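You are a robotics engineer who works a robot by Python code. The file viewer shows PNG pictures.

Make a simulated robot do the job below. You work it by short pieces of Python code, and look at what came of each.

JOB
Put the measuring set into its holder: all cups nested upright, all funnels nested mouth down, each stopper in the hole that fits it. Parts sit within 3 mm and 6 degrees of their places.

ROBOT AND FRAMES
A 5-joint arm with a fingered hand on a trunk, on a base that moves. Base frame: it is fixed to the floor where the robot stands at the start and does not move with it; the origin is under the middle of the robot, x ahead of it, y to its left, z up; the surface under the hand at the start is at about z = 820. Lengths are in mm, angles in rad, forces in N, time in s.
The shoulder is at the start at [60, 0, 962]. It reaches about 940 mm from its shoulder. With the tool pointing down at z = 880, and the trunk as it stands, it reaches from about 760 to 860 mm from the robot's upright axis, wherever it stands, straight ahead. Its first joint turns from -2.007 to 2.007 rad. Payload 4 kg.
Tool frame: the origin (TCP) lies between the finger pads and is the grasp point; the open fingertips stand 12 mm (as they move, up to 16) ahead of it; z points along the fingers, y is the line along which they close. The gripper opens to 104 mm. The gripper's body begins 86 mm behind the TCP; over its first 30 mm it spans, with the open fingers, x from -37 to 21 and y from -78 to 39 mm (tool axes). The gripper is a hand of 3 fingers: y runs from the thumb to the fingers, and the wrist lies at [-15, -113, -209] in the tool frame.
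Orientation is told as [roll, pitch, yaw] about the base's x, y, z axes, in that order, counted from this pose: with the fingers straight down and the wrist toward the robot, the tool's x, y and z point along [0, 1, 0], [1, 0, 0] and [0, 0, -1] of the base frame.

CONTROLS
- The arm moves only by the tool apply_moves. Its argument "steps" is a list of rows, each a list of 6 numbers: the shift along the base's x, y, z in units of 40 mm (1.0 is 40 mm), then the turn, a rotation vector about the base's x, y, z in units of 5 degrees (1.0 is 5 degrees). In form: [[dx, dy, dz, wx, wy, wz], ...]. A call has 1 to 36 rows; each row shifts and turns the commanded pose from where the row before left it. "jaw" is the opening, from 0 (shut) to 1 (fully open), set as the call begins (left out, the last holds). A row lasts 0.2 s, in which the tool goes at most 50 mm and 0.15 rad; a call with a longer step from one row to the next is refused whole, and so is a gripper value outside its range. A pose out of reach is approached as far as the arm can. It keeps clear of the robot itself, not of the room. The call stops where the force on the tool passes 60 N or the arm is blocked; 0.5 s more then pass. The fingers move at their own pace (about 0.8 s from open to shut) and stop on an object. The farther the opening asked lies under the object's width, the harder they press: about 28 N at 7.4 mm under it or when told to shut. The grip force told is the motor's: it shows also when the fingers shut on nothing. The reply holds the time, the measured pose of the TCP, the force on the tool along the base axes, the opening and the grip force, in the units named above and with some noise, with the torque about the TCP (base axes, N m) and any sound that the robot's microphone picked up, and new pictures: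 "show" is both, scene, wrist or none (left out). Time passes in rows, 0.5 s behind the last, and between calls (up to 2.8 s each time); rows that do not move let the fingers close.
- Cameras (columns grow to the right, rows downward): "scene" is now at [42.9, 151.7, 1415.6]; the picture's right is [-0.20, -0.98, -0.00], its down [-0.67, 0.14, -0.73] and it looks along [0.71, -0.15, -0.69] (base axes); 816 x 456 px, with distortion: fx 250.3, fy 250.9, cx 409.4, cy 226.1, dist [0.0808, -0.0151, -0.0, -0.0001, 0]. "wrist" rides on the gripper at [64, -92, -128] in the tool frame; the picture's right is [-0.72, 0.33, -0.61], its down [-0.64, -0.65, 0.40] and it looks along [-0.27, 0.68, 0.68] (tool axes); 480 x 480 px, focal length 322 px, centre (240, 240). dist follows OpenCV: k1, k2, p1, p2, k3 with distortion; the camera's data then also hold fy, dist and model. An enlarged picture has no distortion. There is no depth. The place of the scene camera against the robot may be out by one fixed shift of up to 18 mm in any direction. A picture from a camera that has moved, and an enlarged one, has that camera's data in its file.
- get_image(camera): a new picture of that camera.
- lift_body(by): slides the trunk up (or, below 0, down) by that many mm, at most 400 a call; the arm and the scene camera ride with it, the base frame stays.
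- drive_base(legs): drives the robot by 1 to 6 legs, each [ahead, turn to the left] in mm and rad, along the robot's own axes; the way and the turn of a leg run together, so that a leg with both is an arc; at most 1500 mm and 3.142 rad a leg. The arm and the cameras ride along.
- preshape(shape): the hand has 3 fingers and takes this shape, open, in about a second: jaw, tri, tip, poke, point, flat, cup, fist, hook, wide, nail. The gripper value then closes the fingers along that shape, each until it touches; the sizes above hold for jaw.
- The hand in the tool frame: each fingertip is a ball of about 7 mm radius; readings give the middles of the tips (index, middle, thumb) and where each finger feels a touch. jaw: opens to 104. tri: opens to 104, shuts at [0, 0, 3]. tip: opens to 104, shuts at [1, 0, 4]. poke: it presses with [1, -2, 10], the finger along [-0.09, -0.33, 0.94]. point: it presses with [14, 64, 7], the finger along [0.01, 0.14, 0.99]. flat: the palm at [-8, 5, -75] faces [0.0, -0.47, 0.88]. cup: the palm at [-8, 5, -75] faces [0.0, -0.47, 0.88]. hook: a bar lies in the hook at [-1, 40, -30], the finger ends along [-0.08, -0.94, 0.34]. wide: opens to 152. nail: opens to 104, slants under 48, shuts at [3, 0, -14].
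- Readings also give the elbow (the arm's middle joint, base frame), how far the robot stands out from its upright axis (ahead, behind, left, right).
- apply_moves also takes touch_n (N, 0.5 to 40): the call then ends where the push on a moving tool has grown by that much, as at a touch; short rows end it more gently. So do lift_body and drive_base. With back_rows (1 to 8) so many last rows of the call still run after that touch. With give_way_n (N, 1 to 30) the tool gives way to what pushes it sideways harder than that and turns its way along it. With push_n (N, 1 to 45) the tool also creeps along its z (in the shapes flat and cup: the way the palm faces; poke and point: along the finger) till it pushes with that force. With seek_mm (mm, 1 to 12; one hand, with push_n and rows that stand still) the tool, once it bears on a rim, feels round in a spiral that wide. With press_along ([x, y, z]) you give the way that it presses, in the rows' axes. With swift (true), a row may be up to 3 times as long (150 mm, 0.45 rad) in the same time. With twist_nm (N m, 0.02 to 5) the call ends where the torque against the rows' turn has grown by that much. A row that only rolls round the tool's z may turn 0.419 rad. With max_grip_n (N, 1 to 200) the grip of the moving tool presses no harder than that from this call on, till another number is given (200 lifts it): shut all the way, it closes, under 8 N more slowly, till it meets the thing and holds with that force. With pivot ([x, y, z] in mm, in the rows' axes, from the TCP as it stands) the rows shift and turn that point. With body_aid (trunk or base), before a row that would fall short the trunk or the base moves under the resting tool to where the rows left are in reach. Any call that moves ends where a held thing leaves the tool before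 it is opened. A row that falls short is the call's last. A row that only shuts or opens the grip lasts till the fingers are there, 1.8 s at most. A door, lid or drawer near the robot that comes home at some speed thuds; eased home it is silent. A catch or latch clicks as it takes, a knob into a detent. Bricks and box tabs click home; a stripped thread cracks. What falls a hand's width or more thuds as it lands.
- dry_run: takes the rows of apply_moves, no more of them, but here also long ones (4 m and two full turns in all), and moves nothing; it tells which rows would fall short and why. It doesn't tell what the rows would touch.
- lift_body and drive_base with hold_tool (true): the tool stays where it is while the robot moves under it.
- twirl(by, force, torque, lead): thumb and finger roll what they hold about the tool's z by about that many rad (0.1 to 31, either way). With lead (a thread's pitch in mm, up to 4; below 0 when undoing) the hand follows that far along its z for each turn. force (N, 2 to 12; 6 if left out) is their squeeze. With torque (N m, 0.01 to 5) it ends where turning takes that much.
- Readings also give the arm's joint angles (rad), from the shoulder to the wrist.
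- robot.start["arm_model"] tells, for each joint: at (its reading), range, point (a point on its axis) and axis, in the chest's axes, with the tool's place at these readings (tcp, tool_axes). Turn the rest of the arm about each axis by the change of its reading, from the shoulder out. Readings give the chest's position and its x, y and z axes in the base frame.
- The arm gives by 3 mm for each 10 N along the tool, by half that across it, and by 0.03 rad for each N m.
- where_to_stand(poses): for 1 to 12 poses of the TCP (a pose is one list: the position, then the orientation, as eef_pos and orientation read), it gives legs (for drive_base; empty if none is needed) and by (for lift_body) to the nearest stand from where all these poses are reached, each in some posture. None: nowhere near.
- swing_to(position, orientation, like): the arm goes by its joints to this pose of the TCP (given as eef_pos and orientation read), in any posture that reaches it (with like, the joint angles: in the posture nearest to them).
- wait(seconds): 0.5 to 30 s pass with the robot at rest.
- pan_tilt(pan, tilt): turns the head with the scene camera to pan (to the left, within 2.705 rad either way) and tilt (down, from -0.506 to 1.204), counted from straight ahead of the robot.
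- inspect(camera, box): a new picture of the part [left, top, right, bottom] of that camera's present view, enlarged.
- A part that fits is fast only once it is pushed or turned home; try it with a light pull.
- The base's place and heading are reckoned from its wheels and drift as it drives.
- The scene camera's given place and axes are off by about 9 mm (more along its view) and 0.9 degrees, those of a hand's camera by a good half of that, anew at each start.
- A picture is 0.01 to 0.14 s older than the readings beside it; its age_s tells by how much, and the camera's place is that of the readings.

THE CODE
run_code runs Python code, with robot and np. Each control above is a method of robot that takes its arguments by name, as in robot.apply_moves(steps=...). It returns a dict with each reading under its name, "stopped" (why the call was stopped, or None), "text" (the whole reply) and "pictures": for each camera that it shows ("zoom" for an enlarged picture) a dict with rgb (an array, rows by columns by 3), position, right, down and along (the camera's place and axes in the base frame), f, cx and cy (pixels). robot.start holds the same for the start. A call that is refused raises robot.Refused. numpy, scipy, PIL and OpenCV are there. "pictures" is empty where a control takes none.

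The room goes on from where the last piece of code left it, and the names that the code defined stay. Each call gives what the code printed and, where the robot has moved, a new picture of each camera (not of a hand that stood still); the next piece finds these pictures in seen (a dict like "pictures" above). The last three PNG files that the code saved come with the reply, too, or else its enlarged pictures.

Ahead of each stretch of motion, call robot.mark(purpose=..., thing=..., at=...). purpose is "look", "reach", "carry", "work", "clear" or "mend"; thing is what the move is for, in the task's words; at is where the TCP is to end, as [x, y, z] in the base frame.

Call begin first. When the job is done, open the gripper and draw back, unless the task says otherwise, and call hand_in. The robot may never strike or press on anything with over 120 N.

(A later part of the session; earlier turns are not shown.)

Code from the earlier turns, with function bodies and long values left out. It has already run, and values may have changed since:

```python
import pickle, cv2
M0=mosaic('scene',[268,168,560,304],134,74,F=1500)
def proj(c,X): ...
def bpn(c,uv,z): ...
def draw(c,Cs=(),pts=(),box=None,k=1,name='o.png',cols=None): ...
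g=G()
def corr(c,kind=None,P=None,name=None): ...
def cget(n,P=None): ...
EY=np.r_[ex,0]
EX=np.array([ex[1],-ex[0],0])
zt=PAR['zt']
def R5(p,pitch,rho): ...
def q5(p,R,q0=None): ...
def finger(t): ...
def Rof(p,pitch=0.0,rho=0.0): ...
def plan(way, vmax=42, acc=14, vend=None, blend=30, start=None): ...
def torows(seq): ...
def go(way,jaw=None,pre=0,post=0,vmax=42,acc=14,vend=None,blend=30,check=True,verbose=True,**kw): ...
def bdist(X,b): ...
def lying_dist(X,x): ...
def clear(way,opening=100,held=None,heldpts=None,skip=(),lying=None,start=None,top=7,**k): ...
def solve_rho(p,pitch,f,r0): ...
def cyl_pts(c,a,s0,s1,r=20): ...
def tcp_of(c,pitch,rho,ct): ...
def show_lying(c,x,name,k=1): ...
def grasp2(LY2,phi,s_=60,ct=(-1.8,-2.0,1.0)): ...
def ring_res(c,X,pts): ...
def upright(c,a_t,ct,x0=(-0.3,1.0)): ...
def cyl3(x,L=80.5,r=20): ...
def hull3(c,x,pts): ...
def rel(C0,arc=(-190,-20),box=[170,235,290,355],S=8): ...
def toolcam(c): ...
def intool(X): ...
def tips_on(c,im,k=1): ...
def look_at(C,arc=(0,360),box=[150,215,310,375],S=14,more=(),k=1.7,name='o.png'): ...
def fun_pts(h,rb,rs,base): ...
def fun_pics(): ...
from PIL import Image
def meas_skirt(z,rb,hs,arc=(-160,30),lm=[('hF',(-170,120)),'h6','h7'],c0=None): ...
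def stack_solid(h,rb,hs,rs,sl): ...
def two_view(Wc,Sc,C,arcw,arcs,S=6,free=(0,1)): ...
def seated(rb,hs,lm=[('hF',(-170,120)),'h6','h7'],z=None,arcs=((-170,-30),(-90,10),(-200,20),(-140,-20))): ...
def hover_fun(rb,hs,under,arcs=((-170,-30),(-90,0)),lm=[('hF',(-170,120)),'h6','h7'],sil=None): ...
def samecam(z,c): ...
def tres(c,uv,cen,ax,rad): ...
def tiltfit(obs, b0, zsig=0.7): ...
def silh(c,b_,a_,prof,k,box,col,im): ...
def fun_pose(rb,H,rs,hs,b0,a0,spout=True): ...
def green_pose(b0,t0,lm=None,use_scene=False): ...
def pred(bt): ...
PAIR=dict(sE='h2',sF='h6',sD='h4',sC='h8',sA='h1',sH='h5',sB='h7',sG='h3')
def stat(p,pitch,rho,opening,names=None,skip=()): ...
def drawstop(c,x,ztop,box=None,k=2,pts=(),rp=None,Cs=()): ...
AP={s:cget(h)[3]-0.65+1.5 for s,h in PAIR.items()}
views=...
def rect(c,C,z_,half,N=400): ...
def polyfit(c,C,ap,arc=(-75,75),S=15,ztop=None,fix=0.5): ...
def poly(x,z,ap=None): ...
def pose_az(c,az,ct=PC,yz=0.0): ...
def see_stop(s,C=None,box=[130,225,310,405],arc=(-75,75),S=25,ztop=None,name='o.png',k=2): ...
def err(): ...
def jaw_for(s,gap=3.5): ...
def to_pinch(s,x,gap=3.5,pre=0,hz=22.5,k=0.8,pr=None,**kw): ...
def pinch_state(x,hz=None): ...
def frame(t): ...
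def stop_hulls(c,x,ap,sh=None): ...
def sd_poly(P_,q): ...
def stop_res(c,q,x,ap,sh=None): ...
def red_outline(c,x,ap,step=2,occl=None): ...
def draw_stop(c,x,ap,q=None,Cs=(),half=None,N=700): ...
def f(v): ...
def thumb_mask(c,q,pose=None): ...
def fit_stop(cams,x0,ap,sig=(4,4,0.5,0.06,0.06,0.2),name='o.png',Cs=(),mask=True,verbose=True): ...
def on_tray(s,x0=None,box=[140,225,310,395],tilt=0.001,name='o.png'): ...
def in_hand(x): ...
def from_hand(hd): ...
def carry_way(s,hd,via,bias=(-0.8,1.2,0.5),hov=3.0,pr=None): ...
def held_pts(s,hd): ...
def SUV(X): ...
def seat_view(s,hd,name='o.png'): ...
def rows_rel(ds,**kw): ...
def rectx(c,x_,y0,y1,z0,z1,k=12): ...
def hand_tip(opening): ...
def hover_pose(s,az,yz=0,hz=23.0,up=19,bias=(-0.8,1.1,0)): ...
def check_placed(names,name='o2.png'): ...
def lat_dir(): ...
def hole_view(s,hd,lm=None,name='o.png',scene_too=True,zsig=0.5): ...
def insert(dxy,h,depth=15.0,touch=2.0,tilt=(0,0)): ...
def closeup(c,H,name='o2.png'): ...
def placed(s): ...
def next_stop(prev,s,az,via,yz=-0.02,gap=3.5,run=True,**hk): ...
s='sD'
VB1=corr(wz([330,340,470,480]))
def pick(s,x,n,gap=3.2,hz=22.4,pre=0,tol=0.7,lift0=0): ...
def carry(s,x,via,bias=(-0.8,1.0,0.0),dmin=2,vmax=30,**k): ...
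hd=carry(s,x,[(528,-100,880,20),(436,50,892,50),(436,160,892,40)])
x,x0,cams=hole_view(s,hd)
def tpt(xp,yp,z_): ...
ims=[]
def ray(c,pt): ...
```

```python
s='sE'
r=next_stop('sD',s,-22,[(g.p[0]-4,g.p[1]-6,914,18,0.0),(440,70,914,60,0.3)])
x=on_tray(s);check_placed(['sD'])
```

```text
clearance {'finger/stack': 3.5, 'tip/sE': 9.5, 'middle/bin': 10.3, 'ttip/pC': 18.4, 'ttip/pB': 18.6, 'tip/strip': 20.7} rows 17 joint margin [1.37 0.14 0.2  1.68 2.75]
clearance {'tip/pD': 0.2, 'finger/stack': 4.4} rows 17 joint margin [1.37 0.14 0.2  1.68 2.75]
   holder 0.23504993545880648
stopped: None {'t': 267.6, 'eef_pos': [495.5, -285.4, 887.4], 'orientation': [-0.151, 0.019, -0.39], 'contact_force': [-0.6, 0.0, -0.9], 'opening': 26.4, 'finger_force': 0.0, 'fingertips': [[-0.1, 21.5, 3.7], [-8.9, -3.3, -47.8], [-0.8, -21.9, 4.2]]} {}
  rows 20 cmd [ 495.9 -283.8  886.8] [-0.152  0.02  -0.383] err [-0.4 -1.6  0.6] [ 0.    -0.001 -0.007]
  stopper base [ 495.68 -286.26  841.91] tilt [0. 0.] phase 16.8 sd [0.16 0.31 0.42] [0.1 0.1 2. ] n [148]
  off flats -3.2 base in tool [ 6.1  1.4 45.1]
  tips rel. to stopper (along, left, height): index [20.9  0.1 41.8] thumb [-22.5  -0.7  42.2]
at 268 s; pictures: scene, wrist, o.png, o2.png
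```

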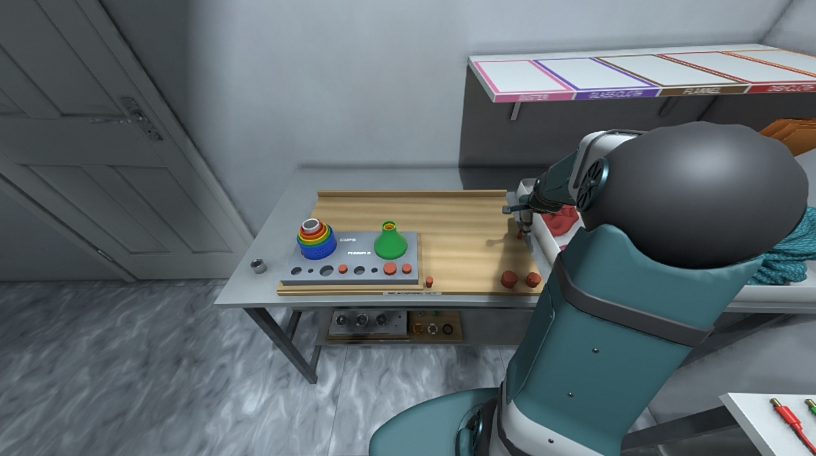

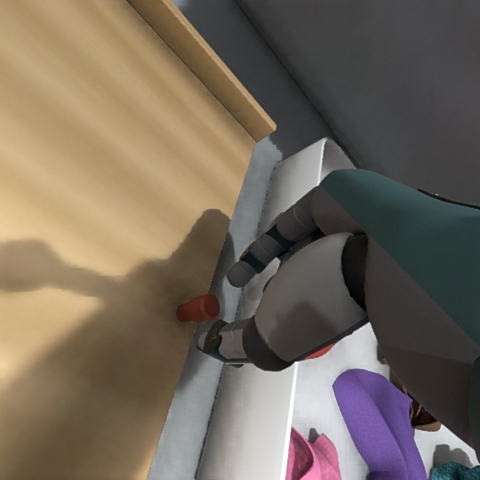

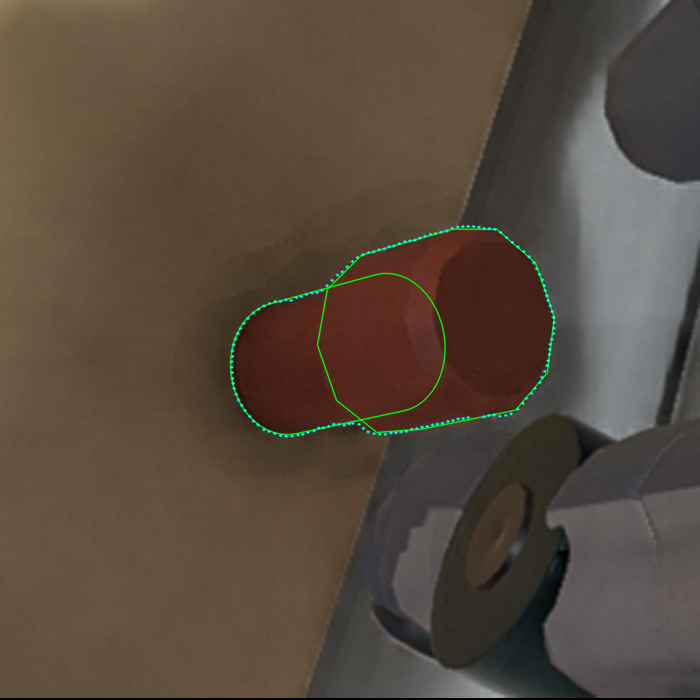

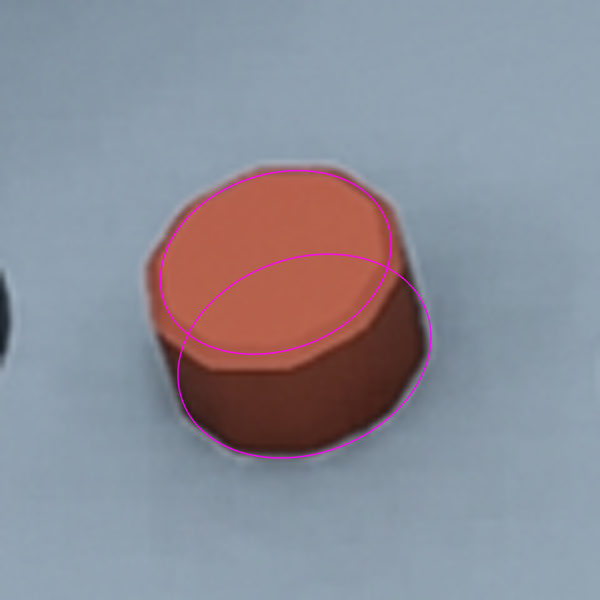

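```python
x=pick(s,x,2.8,gap=2.8,tol=0.45)
```

```text
stopped: None {'t': 268.9, 'eef_pos': [497.2, -284.9, 866.5], 'orientation': [-0.151, 0.019, -0.39], 'contact_force': [-0.2, -0.8, 0.3], 'opening': 17.2, 'finger_force': 0.1, 'fingertips': [[-0.2, 18.0, 4.8], [-9.0, -4.2, -46.6], [-0.1, -17.8, 2.9]]} {}
  rows 5 cmd [ 495.7 -284.1  866.7] [-0.152  0.02  -0.384] err [ 1.5 -0.8 -0.2] [ 0.    -0.001 -0.006]
  stopper base [ 496.81 -284.97  841.1 ] tilt [0. 0.] phase 15.5 sd [0.17 0.32 0.38] [0.1 0.1 2.5] n [118]
  off flats -1.9 base in tool [ 3.6  0.2 25.1]
  tips rel. to stopper (along, left, height): index [18.2 -0.7 19.9] thumb [-17.5  -0.3  22.4]
  pinch off by [-0.8  0.6  0.5]
stopped: None {'t': 270.7, 'eef_pos': [497.1, -284.8, 866.8], 'orientation': [-0.151, 0.019, -0.39], 'contact_force': [0.6, -0.1, 0.4], 'opening': 9.1, 'finger_force': 3.1, 'fingertips': [[1.1, 12.3, 4.9], [-9.0, -3.0, -52.0], [0.1, -15.5, 2.4]]} {'mean force': [-0.12, -0.24, -0.07], 'touch': [[0.4, 7.0, 3.8], None, [-0.7, -9.0, 2.9]]}
  rows 6 cmd [ 495.7 -284.1  866.7] [-0.152  0.02  -0.384] err [ 1.4 -0.7  0.1] [ 0.    -0.001 -0.006]
  stopper base [ 496.   -284.39  841.74] tilt [ 1.3 -0.2] phase 16.6 sd [0.23 0.43 0.64] [0.4 0.6 2.7] n [121]
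  off flats -2.9 base in tool [ 3.7 -0.7 24.8]
  tips rel. to stopper (along, left, height): index [13.4  0.4 20. ] thumb [-14.4  -0.2  23.2]
at 271 s; pictures: scene, wrist, o.png, o2.png
```

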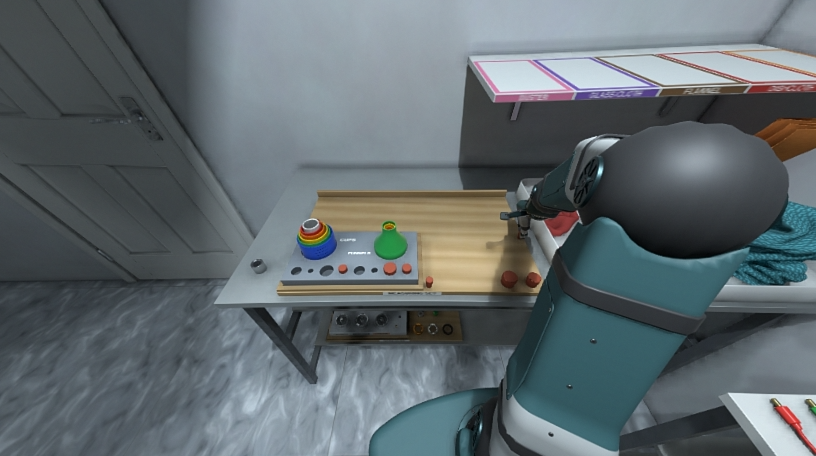

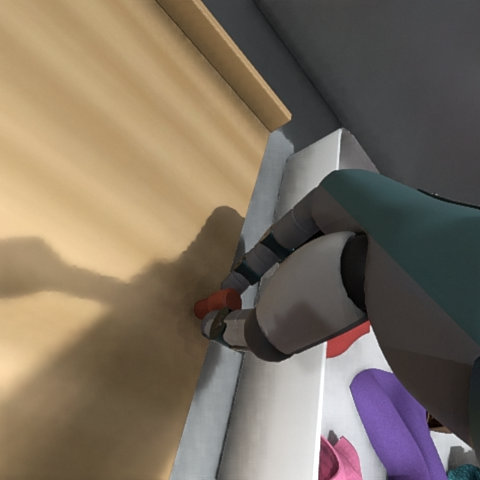

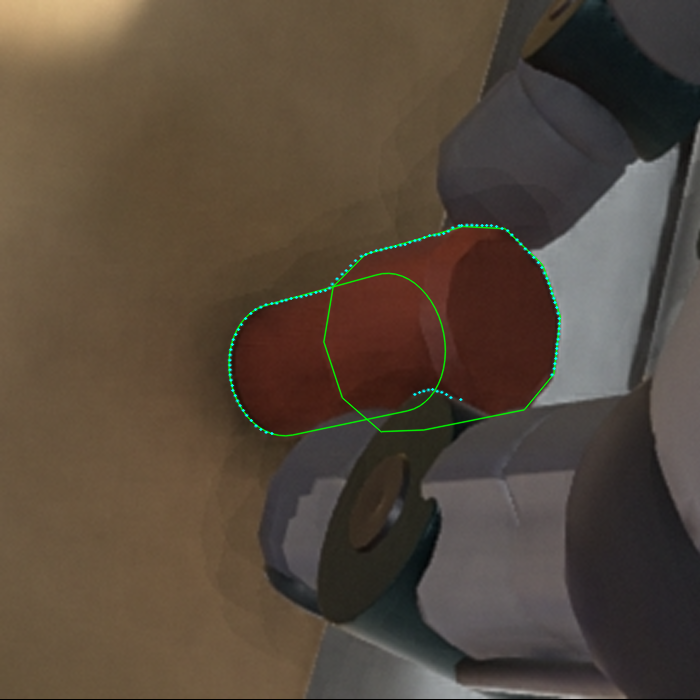

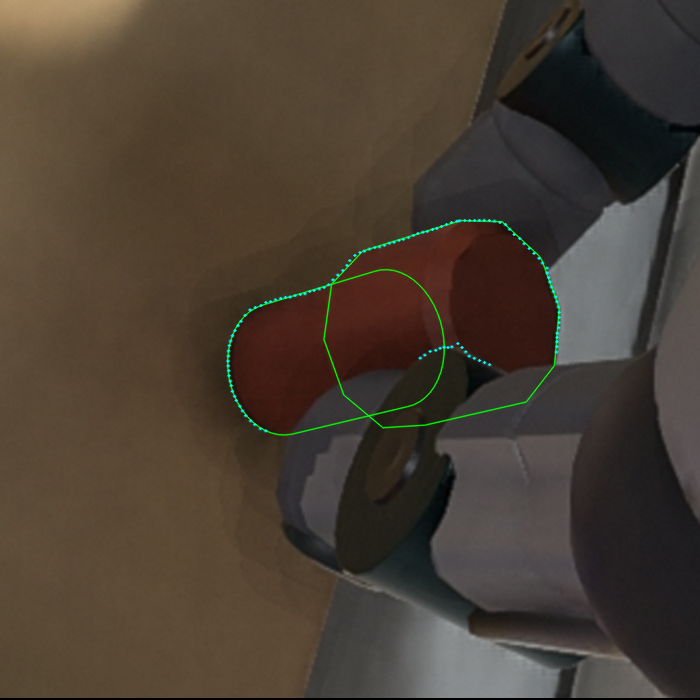

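```python
hd=carry(s,x,[(495,-280,854,10),(468,-70,858,50),(432,45,893,45),(432,165,893,40)],vmax=32)
x,x0,cams=hole_view(s,hd)
```

```text
clearance {'held/holder': 3.0, 'held/pC': 7.6, 'held/pB': 8.7, 'held/pD': 8.7, 'middle/bin': 9.9, 'tip/holder': 16.3, 'middle/nest': 18.1, 'held/bin': 21.4} rows 24 joint margin [1.31 0.1  0.16 1.66 2.75]
stopped: None {'t': 275.9, 'eef_pos': [476.3, 318.2, 898.4], 'orientation': [-0.147, 0.017, 0.838], 'contact_force': [0.7, -0.2, 0.5], 'opening': 9.1, 'finger_force': 3.3, 'fingertips': [[0.6, 12.5, 4.2], [-9.0, -3.0, -52.0], [0.1, -15.5, 2.4]]} {'touch': [[0.9, 6.9, 4.2], None, [-0.2, -9.6, 3.6]]}
  rows 24 cmd [476.4 319.2 898.8] [-0.152  0.02   0.846] err [-0.1 -1.  -0.4] [ 0.006  0.002 -0.008]
   lm h1 [-0.2 -2.9  0.  -0.1] 120 0.21
   lm h3 [ 0.  -2.5  0.  -0.1] 120 0.23
   pose corr [-0.25 -2.58 -0.23] [ 0.0007 -0.      0.0005]
  predicted offset [0.21 0.11 2.51] [0.7 0.9]
  stopper base [477.04 317.38 873.33] tilt [0.2 1. ] phase 16.0 sd [0.36 0.1  0.48] [0.6 0.3 2.4] n [171]
  wrist offset [0.62 0.15 2.57]
at 276 s; pictures: scene, wrist, o.png
```

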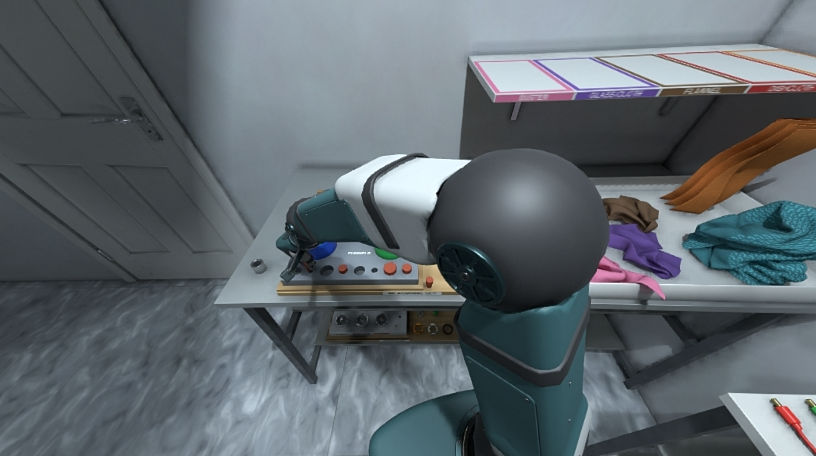

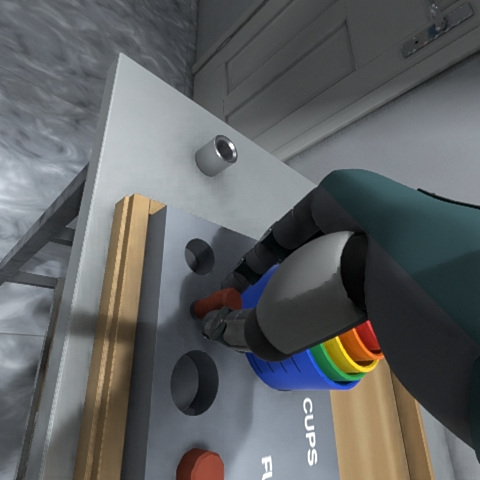

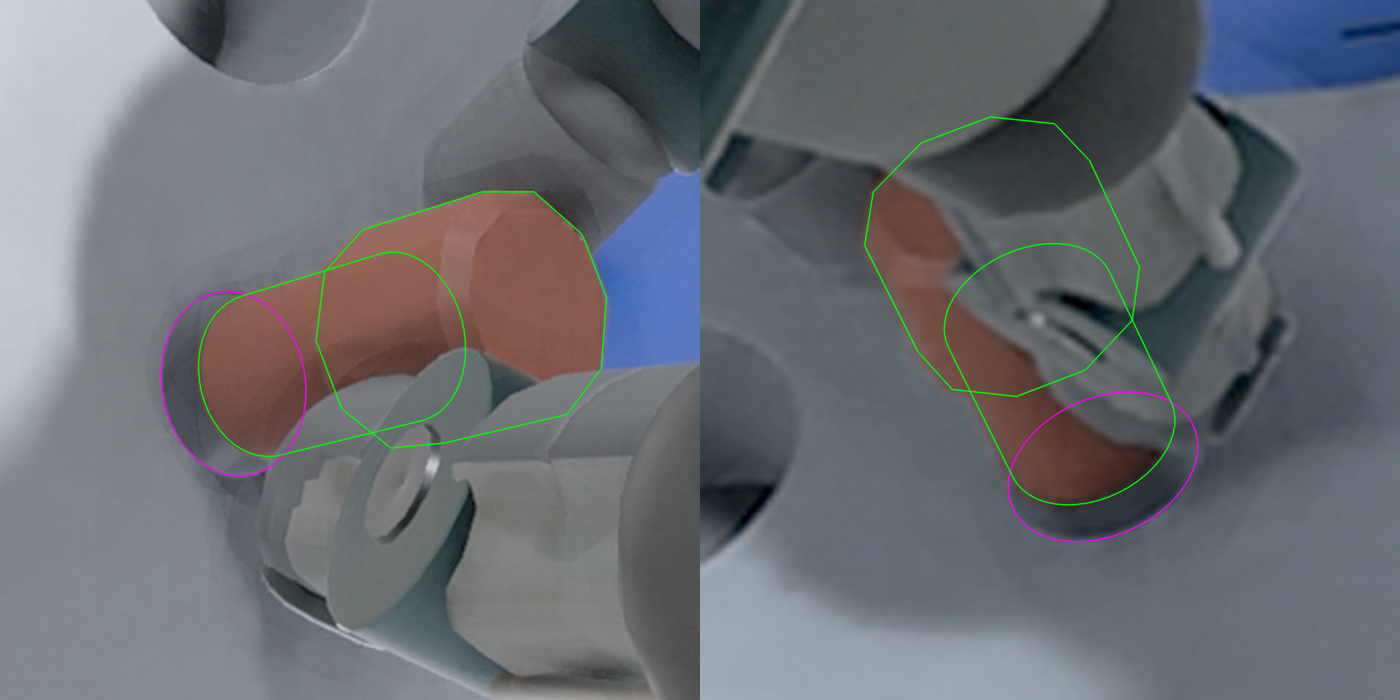

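```python
r=insert((-0.4,-0.15),2.55,depth=12.6,touch=2.2,tilt=x[3:5])
seat_view(s,hd)
```

```text
stopped: stopped in row 6: the force on the tool changed by as much as was asked; the commanded pose now lies on the row's line, as far along as the tool got {'t': 277.6, 'eef_pos': [478.1, 317.8, 894.3], 'orientation': [-0.147, 0.017, 0.838], 'contact_force': [1.1, 0.5, 0.3], 'opening': 8.8, 'finger_force': 2.4, 'fingertips': [[-0.1, 12.3, 4.5], [-9.0, -3.0, -52.0], [1.5, -13.8, 3.1]]} {'touch': [[0.5, 7.3, 4.1], None, [0.6, -8.9, 3.3]]}
  moved [-0.4 -0.1 -4.5] err [ 2.1 -1.2  0. ]
  depth 2.0
  base by readings, from hole [ 0.9 -0.2 -1.5]
at 278 s; pictures: scene, wrist, o.png
```

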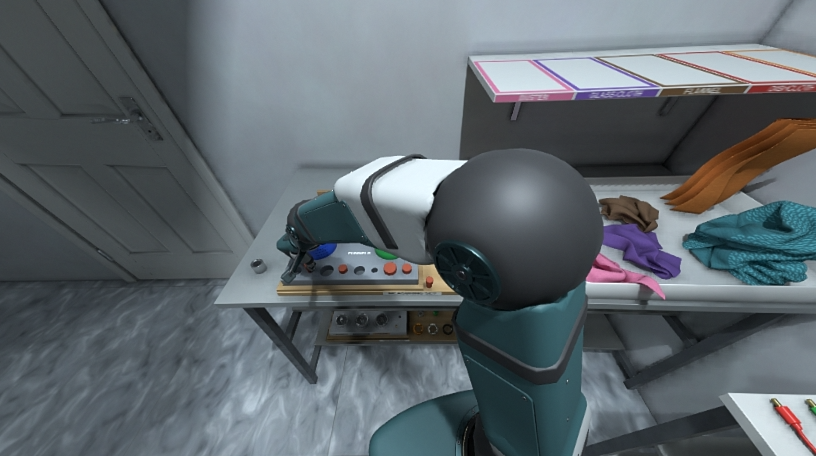

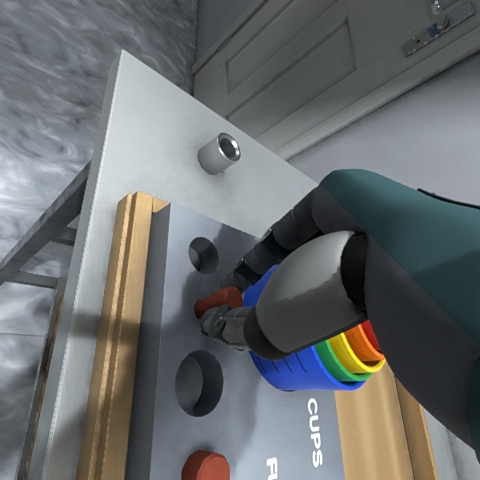

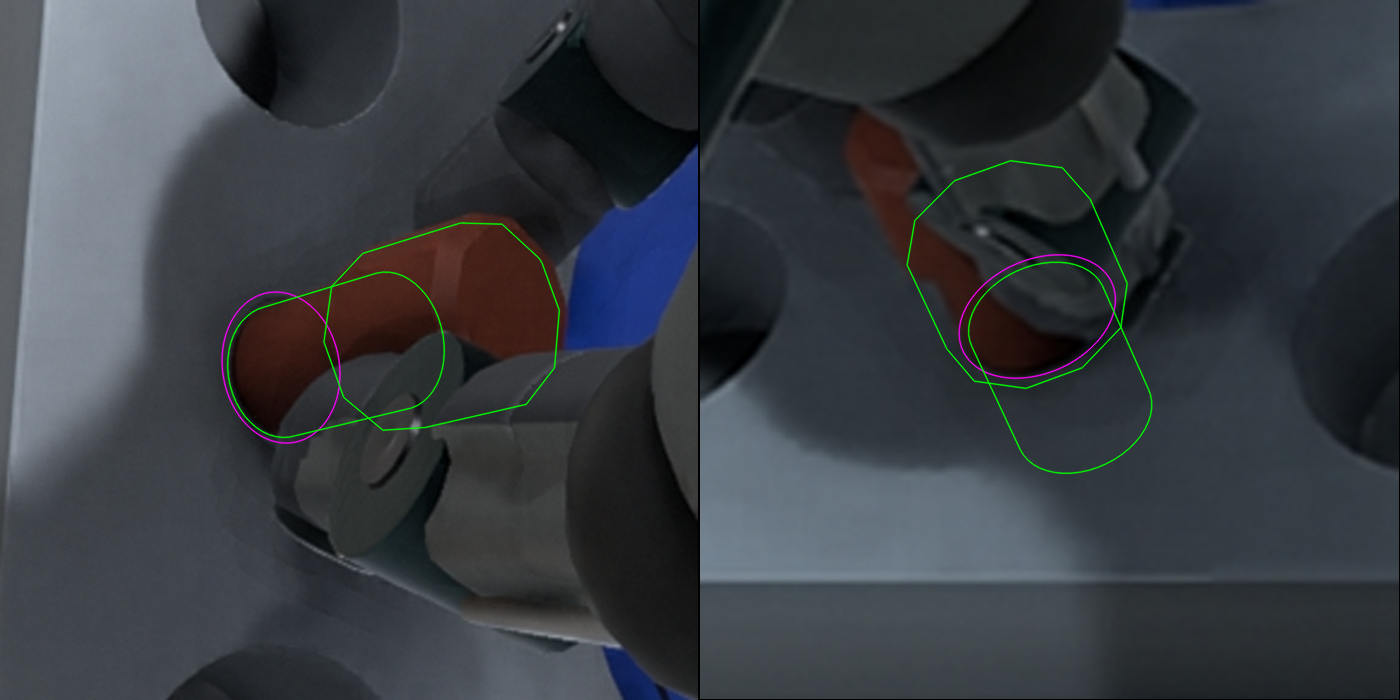

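```python
x,x0,cams=hole_view(s,hd,zsig=1.0)
closeup(cams[0],cget(PAIR[s]));closeup(cams[1],cget(PAIR[s]),'o3.png')
```

```text
lm h1 [-0.6 -0.3  0.  -0.1] 120 0.21
   lm h3 [-0.3 -0.6  0.   0. ] 115 0.25
   pose corr [ 0.09 -0.25  0.81] [0.0002 0.0006 0.001 ]
  predicted offset [ 0.1   0.41 -1.56] [0.7 0.9]
  stopper base [476.34 317.48 869.83] tilt [2.4 2.3] phase 12.2 sd [0.59 0.12 0.81] [0.9 0.3 2.5] n [171]
  wrist offset [-0.08  0.26 -0.93]
at 278 s; pictures: o.png, o2.png, o3.png
```

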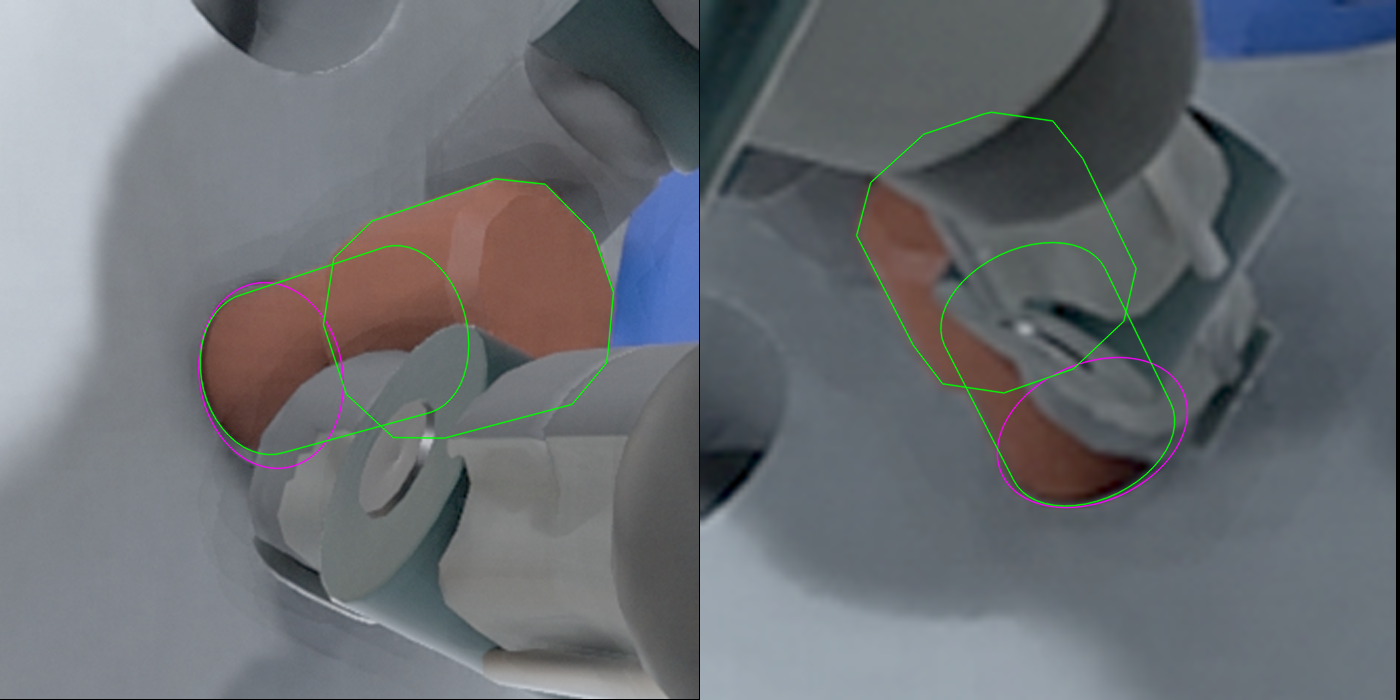

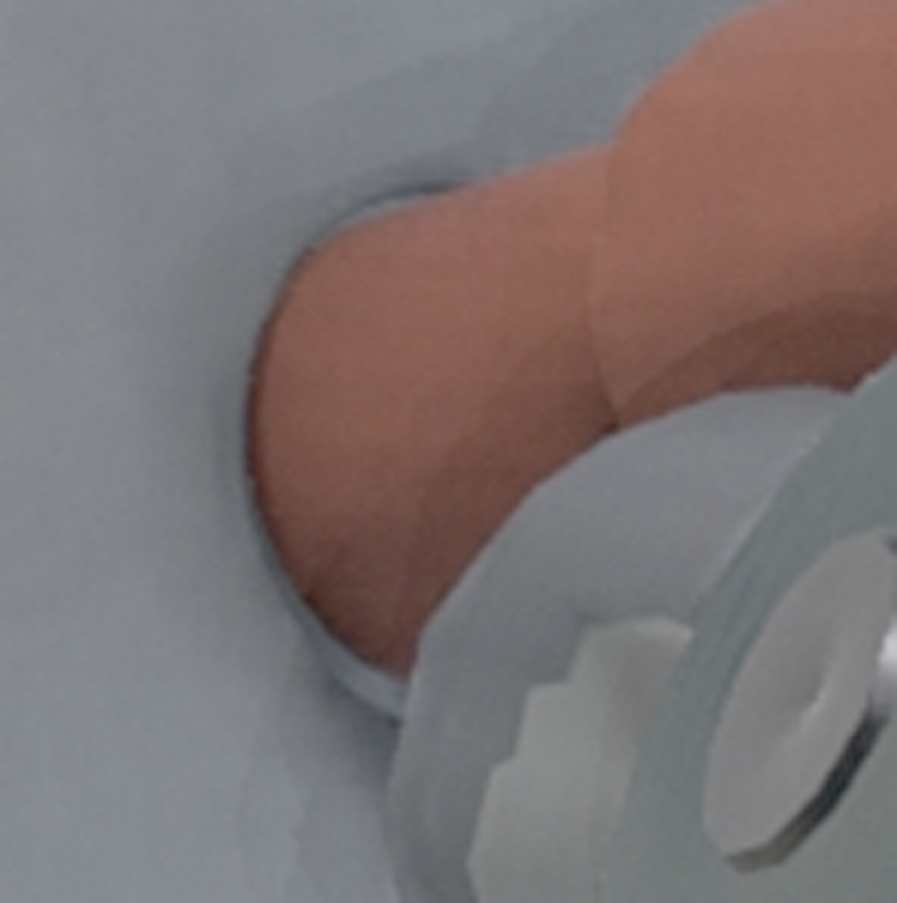

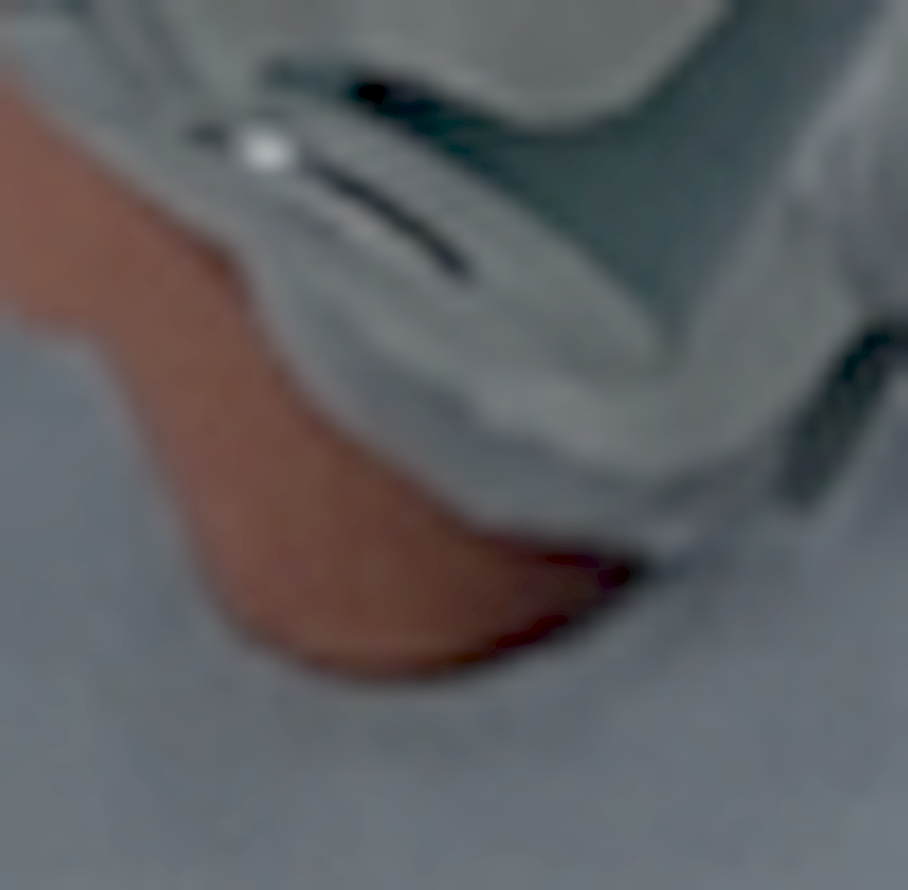

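```python
r=rows_rel([(0.4,-0.25,0.5),(0.5,-0.25,0),(0,0,-1.5),(0,0,-2.5),(-0.5,0,-3),(-0.5,0,-3),(0,0,-1.6)],touch_n=2.2)
seat_view(s,hd)
```

```text
stopped: None {'t': 279.5, 'eef_pos': [476.5, 317.8, 882.4], 'orientation': [-0.147, 0.015, 0.838], 'contact_force': [-0.1, 0.2, 0.8], 'opening': 8.7, 'finger_force': 2.6, 'fingertips': [[-0.1, 12.3, 4.5], [-9.0, -3.0, -52.0], [0.4, -14.2, 3.5]]} {'touch': [[1.4, 8.7, 6.3], None, [0.4, -7.7, 3.1]]}
  moved [ -0.1  -0.5 -11.1] err [ 0.6 -0.7 -0.8]
  base by readings, from hole [ -0.7  -0.2 -13.4]
at 280 s; pictures: scene, wrist, o.png
```

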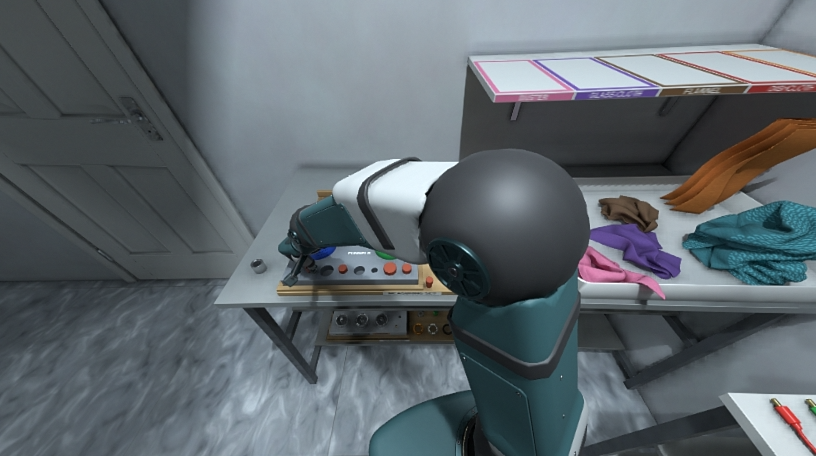

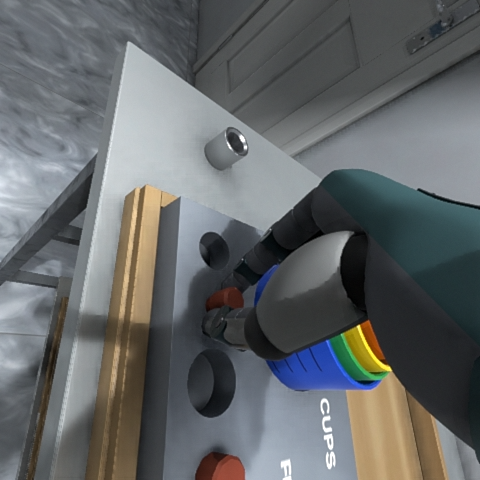

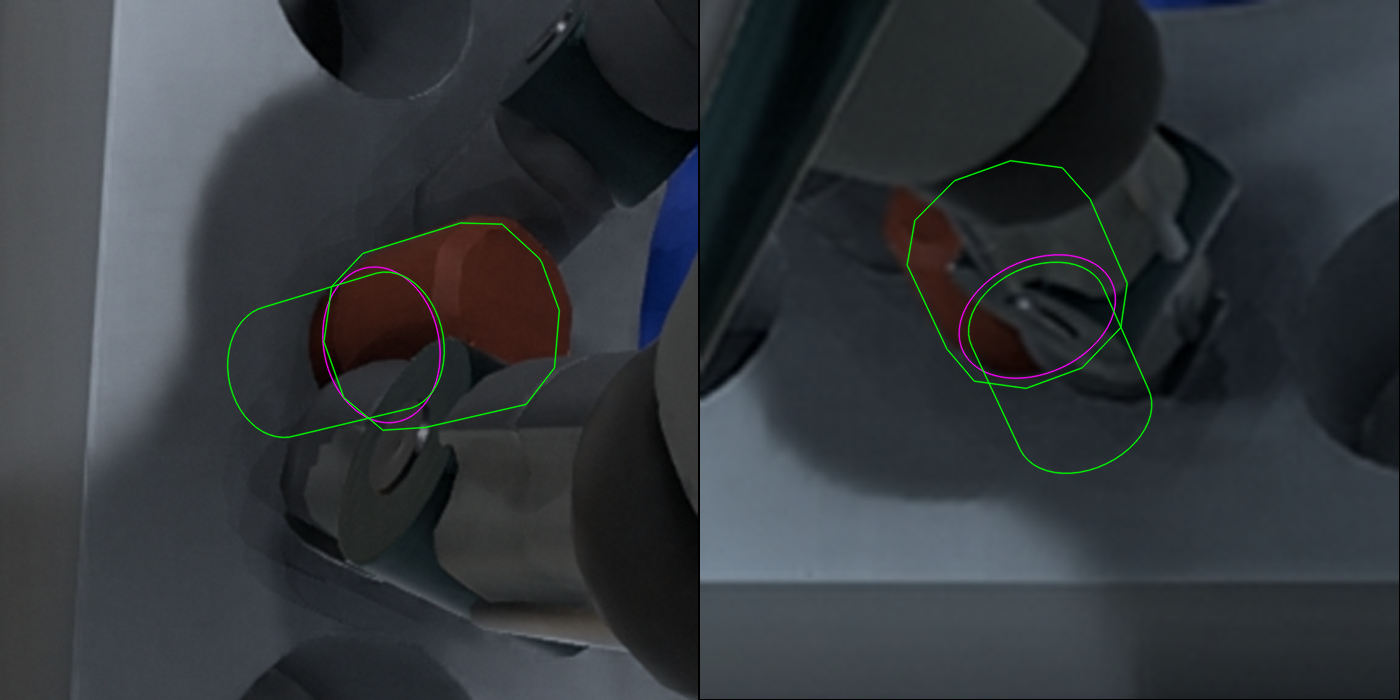

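```python
s='sA';C=cget(s)
for az,yz in((26.7,-0.02),(26.7,-0.05),(33,-0.04),(20,-0.04)):
    p,pi_,rh=pose_az(np.r_[C[:2],zt+22.4],az,yz=yz);print(az,yz,round(pi_,3),round(rh,3),stat(p,pi_,rh,2*AP[s]+6.4,skip=(s,'tray','strip')))
way=next_stop('sE',s,26.7,[(g.p[0]-3,g.p[1]+4,910,14,0.0),(505,400,910,50,0.3),(645,385,905,45,0.8)],yz=-0.04,run=False)
```

```text
26.7 -0.02 0.02 -0.007 {'thumb/nest': 12.1, 'thumb/holder': 13.2, 'finger/lip': 128.4}
26.7 -0.05 0.05 -0.007 {'thumb/holder': 13.7, 'thumb/nest': 14.5, 'finger/lip': 127.2}
33 -0.04 0.036 -0.135 {'thumb/nest': 13.1, 'thumb/holder': 14.8, 'middle/lip': 131.8}
20 -0.04 0.036 0.131 {'thumb/holder': 12.2, 'thumb/nest': 13.6, 'finger/lip': 123.6}
clearance {'tip/sA': 5.8, 'middle/nest': 13.0, 'tip/strip': 20.6, 'tip/tray': 29.6, 'thumb/pD': 44.7, 'middle/lip': 135.8} rows 11 joint margin [1.27 0.54 0.56 1.41 2.75]
clearance {'tip/pE': 3.5, 'tip/sA': 5.8} rows 11 joint margin [1.26 0.52 0.57 1.41 2.75]
   holder 3.5029945420454203
at 280 s; pictures: none, as the robot has not moved
```

```python
r=next_stop('sE',s,26.7,[(g.p[0]-3,g.p[1]+4,910,14,0.0),(505,400,910,50,0.3),(645,385,905,45,0.8)],yz=-0.02,gap=9.2)
x=on_tray(s);check_placed(['sE','sD'])
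```

```text
clearance {'tip/sA': 8.3, 'middle/nest': 13.0, 'tip/strip': 20.5, 'tip/tray': 29.5, 'thumb/pD': 42.5, 'finger/lip': 134.5} rows 11 joint margin [1.27 0.54 0.56 1.44 2.75]
clearance {'tip/pE': 7.7, 'tip/sA': 8.3} rows 11 joint margin [1.26 0.52 0.57 1.44 2.75]
   holder 7.665507869788947
stopped: None {'t': 283.6, 'eef_pos': [667.1, 317.7, 885.4], 'orientation': [-0.002, 0.017, 0.462], 'contact_force': [-0.6, -1.2, -0.8], 'opening': 32.6, 'finger_force': 0.1, 'fingertips': [[0.0, 23.5, 3.1], [-9.6, -3.1, -46.8], [0.4, -26.0, 2.0]]} {}
  rows 14 cmd [665.2 318.5 886.8] [-0.004  0.02   0.468] err [ 1.9 -0.8 -1.4] [ 0.003 -0.002 -0.006]
  stopper base [666.41 317.3  840.41] tilt [-0. -0.] phase 25.9 sd [0.23 0.06 0.33] [0.1 0.1 1.2] n [154]
  off flats 0.5 base in tool [ 0. -0. 45.]
  tips rel. to stopper (along, left, height): index [24.2  0.  40.3] thumb [-25.2   0.4  42.3]
at 284 s; pictures: scene, wrist, o.png, o2.png
```

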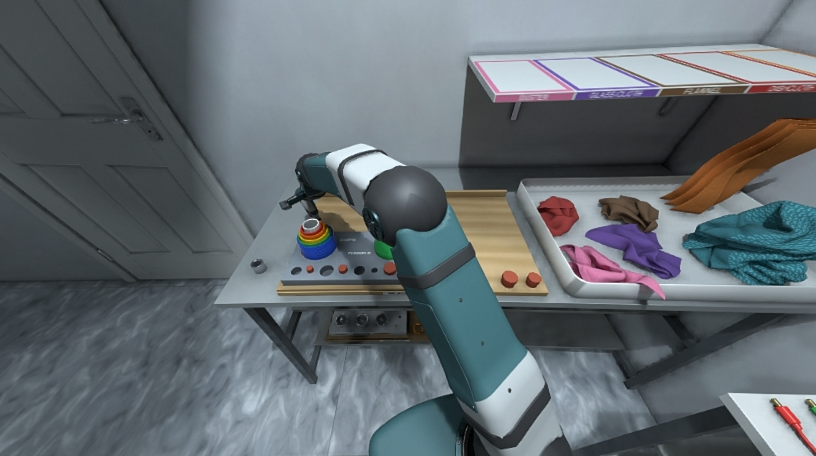

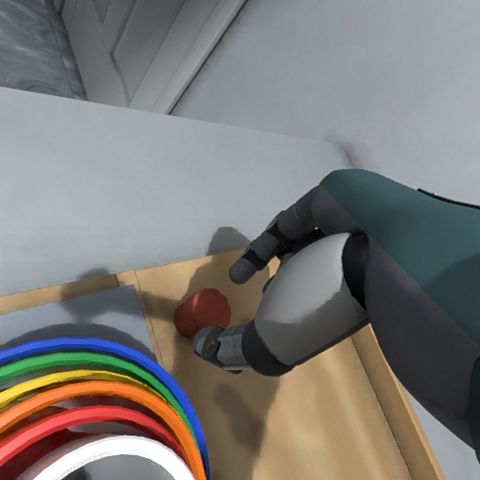

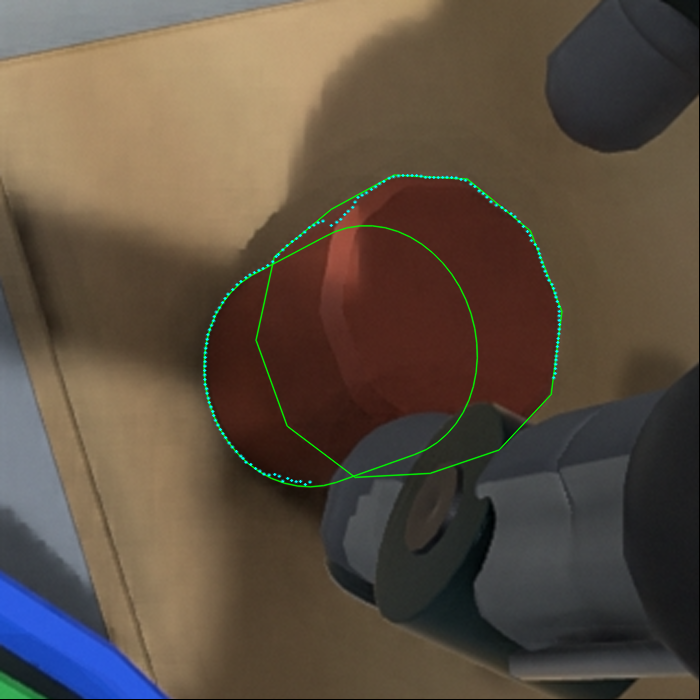

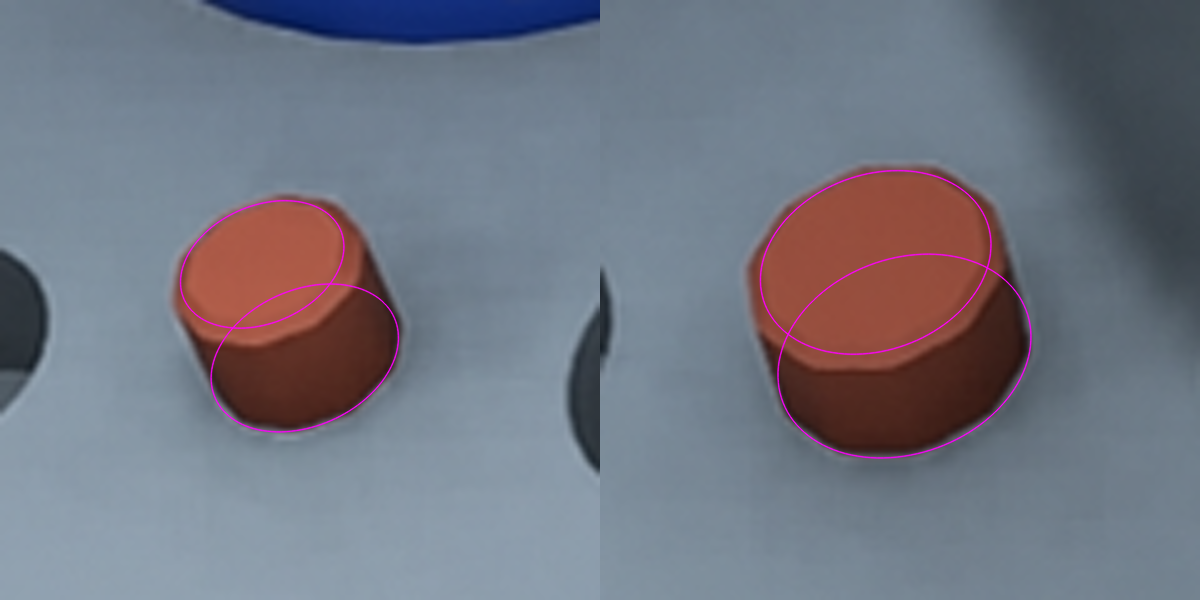

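```python
x=pick(s,x,3.6,gap=3.2,hz=22.2)
```

```text
stopped: None {'t': 284.9, 'eef_pos': [665.0, 316.9, 867.0], 'orientation': [-0.002, 0.017, 0.462], 'contact_force': [0.6, 0.2, -0.4], 'opening': 32.6, 'finger_force': 0.1, 'fingertips': [[0.0, 23.5, 3.1], [-9.6, -3.1, -46.8], [0.4, -26.0, 2.0]]} {}
  rows 5 cmd [664.1 317.8 868.3] [-0.004  0.02   0.468] err [ 0.9 -0.9 -1.3] [ 0.003 -0.002 -0.006]
  stopper base [665.27 316.96 839.73] tilt [-0. -0.] phase 23.9 sd [0.26 0.06 0.33] [0.1 0.1 1.2] n [154]
  off flats 2.6 base in tool [-0.   0.7 27.3]
  tips rel. to stopper (along, left, height): index [23.2  0.1 21.9] thumb [-26.3   0.5  23.9]
  pinch off by [-0.3 -0.2 -0.8]
stopped: None {'t': 286.8, 'eef_pos': [664.9, 316.9, 867.0], 'orientation': [-0.002, 0.017, 0.462], 'contact_force': [-0.4, 0.1, -0.8], 'opening': 20.0, 'finger_force': 3.3, 'fingertips': [[-0.3, 17.8, 3.5], [-8.1, -4.1, -53.6], [0.2, -20.8, 3.2]]} {'mean force': [0.1, -0.08, 0.17], 'touch': [[0.0, 13.2, 5.1], None, [-0.2, -15.0, 2.7]]}
  rows 6 cmd [664.1 317.8 868.3] [-0.004  0.02   0.468] err [ 0.8 -0.9 -1.3] [ 0.003 -0.002 -0.006]
  stopper base [663.9  316.51 840.4 ] tilt [-1.3 -0. ] phase 27.2 sd [0.3  0.11 0.52] [0.8 0.4 1.3] n [151]
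  off flats -0.7 base in tool [ 0.2 -0.6 26.6]
  tips rel. to stopper (along, left, height): index [18.8 -0.4 21.6] thumb [-19.8   0.1  22.6]
at 287 s; pictures: scene, wrist, o.png, o2.png
```

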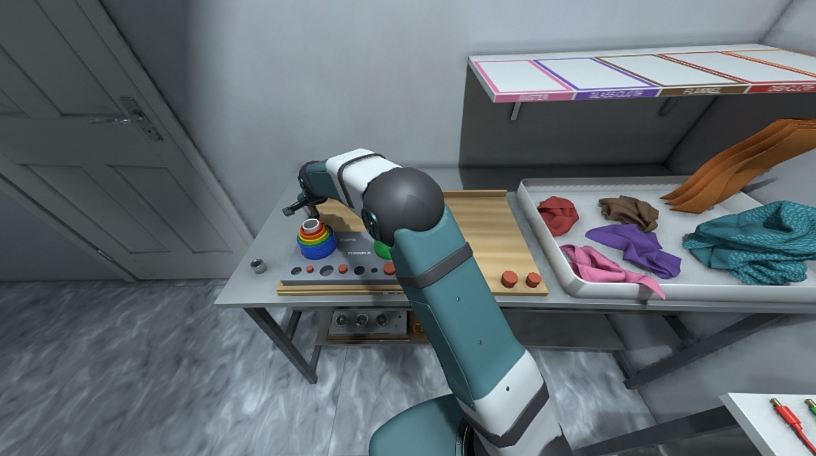

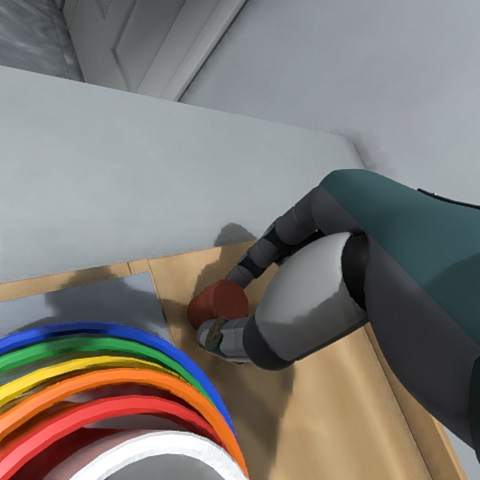

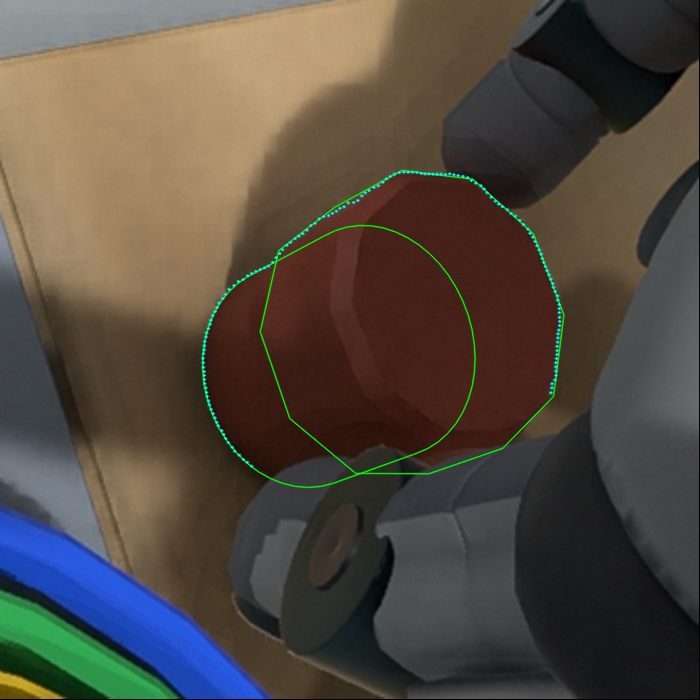

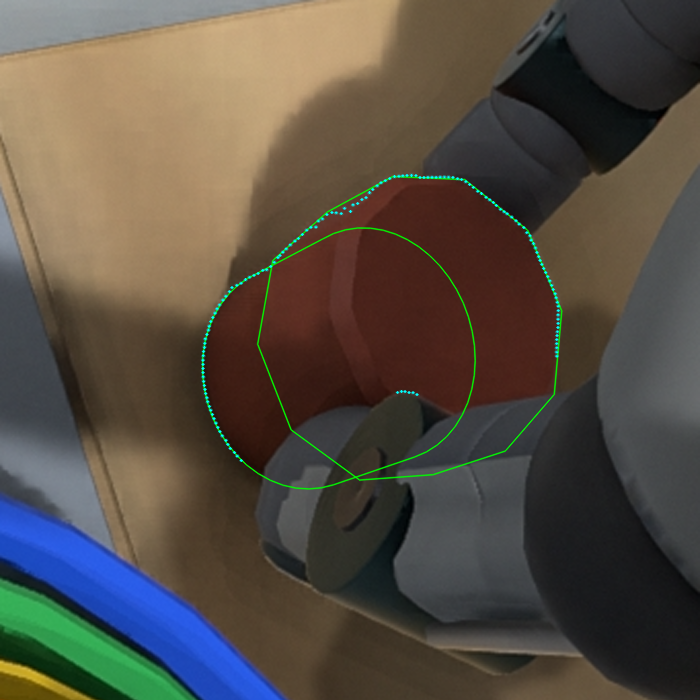

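```python
def slide_along_view(x,z_):
    c=toolcam({});d=x[:3]-c['position'];y=x.copy();y[:3]=x[:3]+d*(z_-x[2])/d[2];return y
x=slide_along_view(x,840.9)
hd=carry(s,x,[(668,322,881,14),(650,385,881,40),(520,396,881,40)],bias=(-1.9,1.0,0.0))
x,x0,cams=hole_view(s,hd)
```

```text
clearance {'held/holder': 2.9, 'ttip/strip': 11.1, 'thumb/nest': 11.1, 'ttip/pE': 13.4, 'thumb/holder': 13.7, 'held/strip': 14.1, 'held/pE': 15.0, 'held/nest': 30.8} rows 13 joint margin [1.28 0.58 0.68 1.42 3.  ]
stopped: None {'t': 289.8, 'eef_pos': [483.6, 353.8, 898.1], 'orientation': [-0.002, 0.02, 0.667], 'contact_force': [0.4, 0.2, -0.5], 'opening': 20.0, 'finger_force': 3.3, 'fingertips': [[0.5, 17.0, 3.5], [-8.1, -4.1, -53.6], [0.2, -20.8, 3.2]]} {'touch': [[-0.2, 12.6, 3.3], None, [-0.5, -14.8, 3.8]]}
  rows 13 cmd [483.2 353.9 899.9] [-0.004  0.02   0.674] err [ 0.4 -0.1 -1.8] [ 0.001  0.001 -0.007]
Traceback (most recent call last):
  File "code180", line 6, in <module>
    x,x0,cams=hole_view(s,hd)
              ~~~~~~~~~^^^^^^
  File "code160", line 8, in hole_view
    Wc=localize(W,vis);cz=samecam(wz([160,250,280,370]),Wc);cams=[cz]
  File "code34", line 43, in localize
    s=least_squares(f,np.zeros(6),loss='soft_l1',x_scale=[1,1,1,.002,.002,.002])
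  File "code34", line 42, in f
    def f(x): d=mk(x);return np.r_[np.concatenate([cres(d,uv,cget(n))/(2.0*c['f']/900) for n,uv in obs]),x[:3]/0.7,x[3:]/0.0015]
                                   ~~~~~~~~~~~~~~^^^^^^^^^^^^^^^^^^^^^^^^^^^^^^^^^^^^^^^^^^^^^^^^^^^^^^^
ValueError: need at least one array to concatenate
at 290 s; pictures: scene, wrist, 993_zoom.png, 994_zoom.png, 995_zoom.png
```

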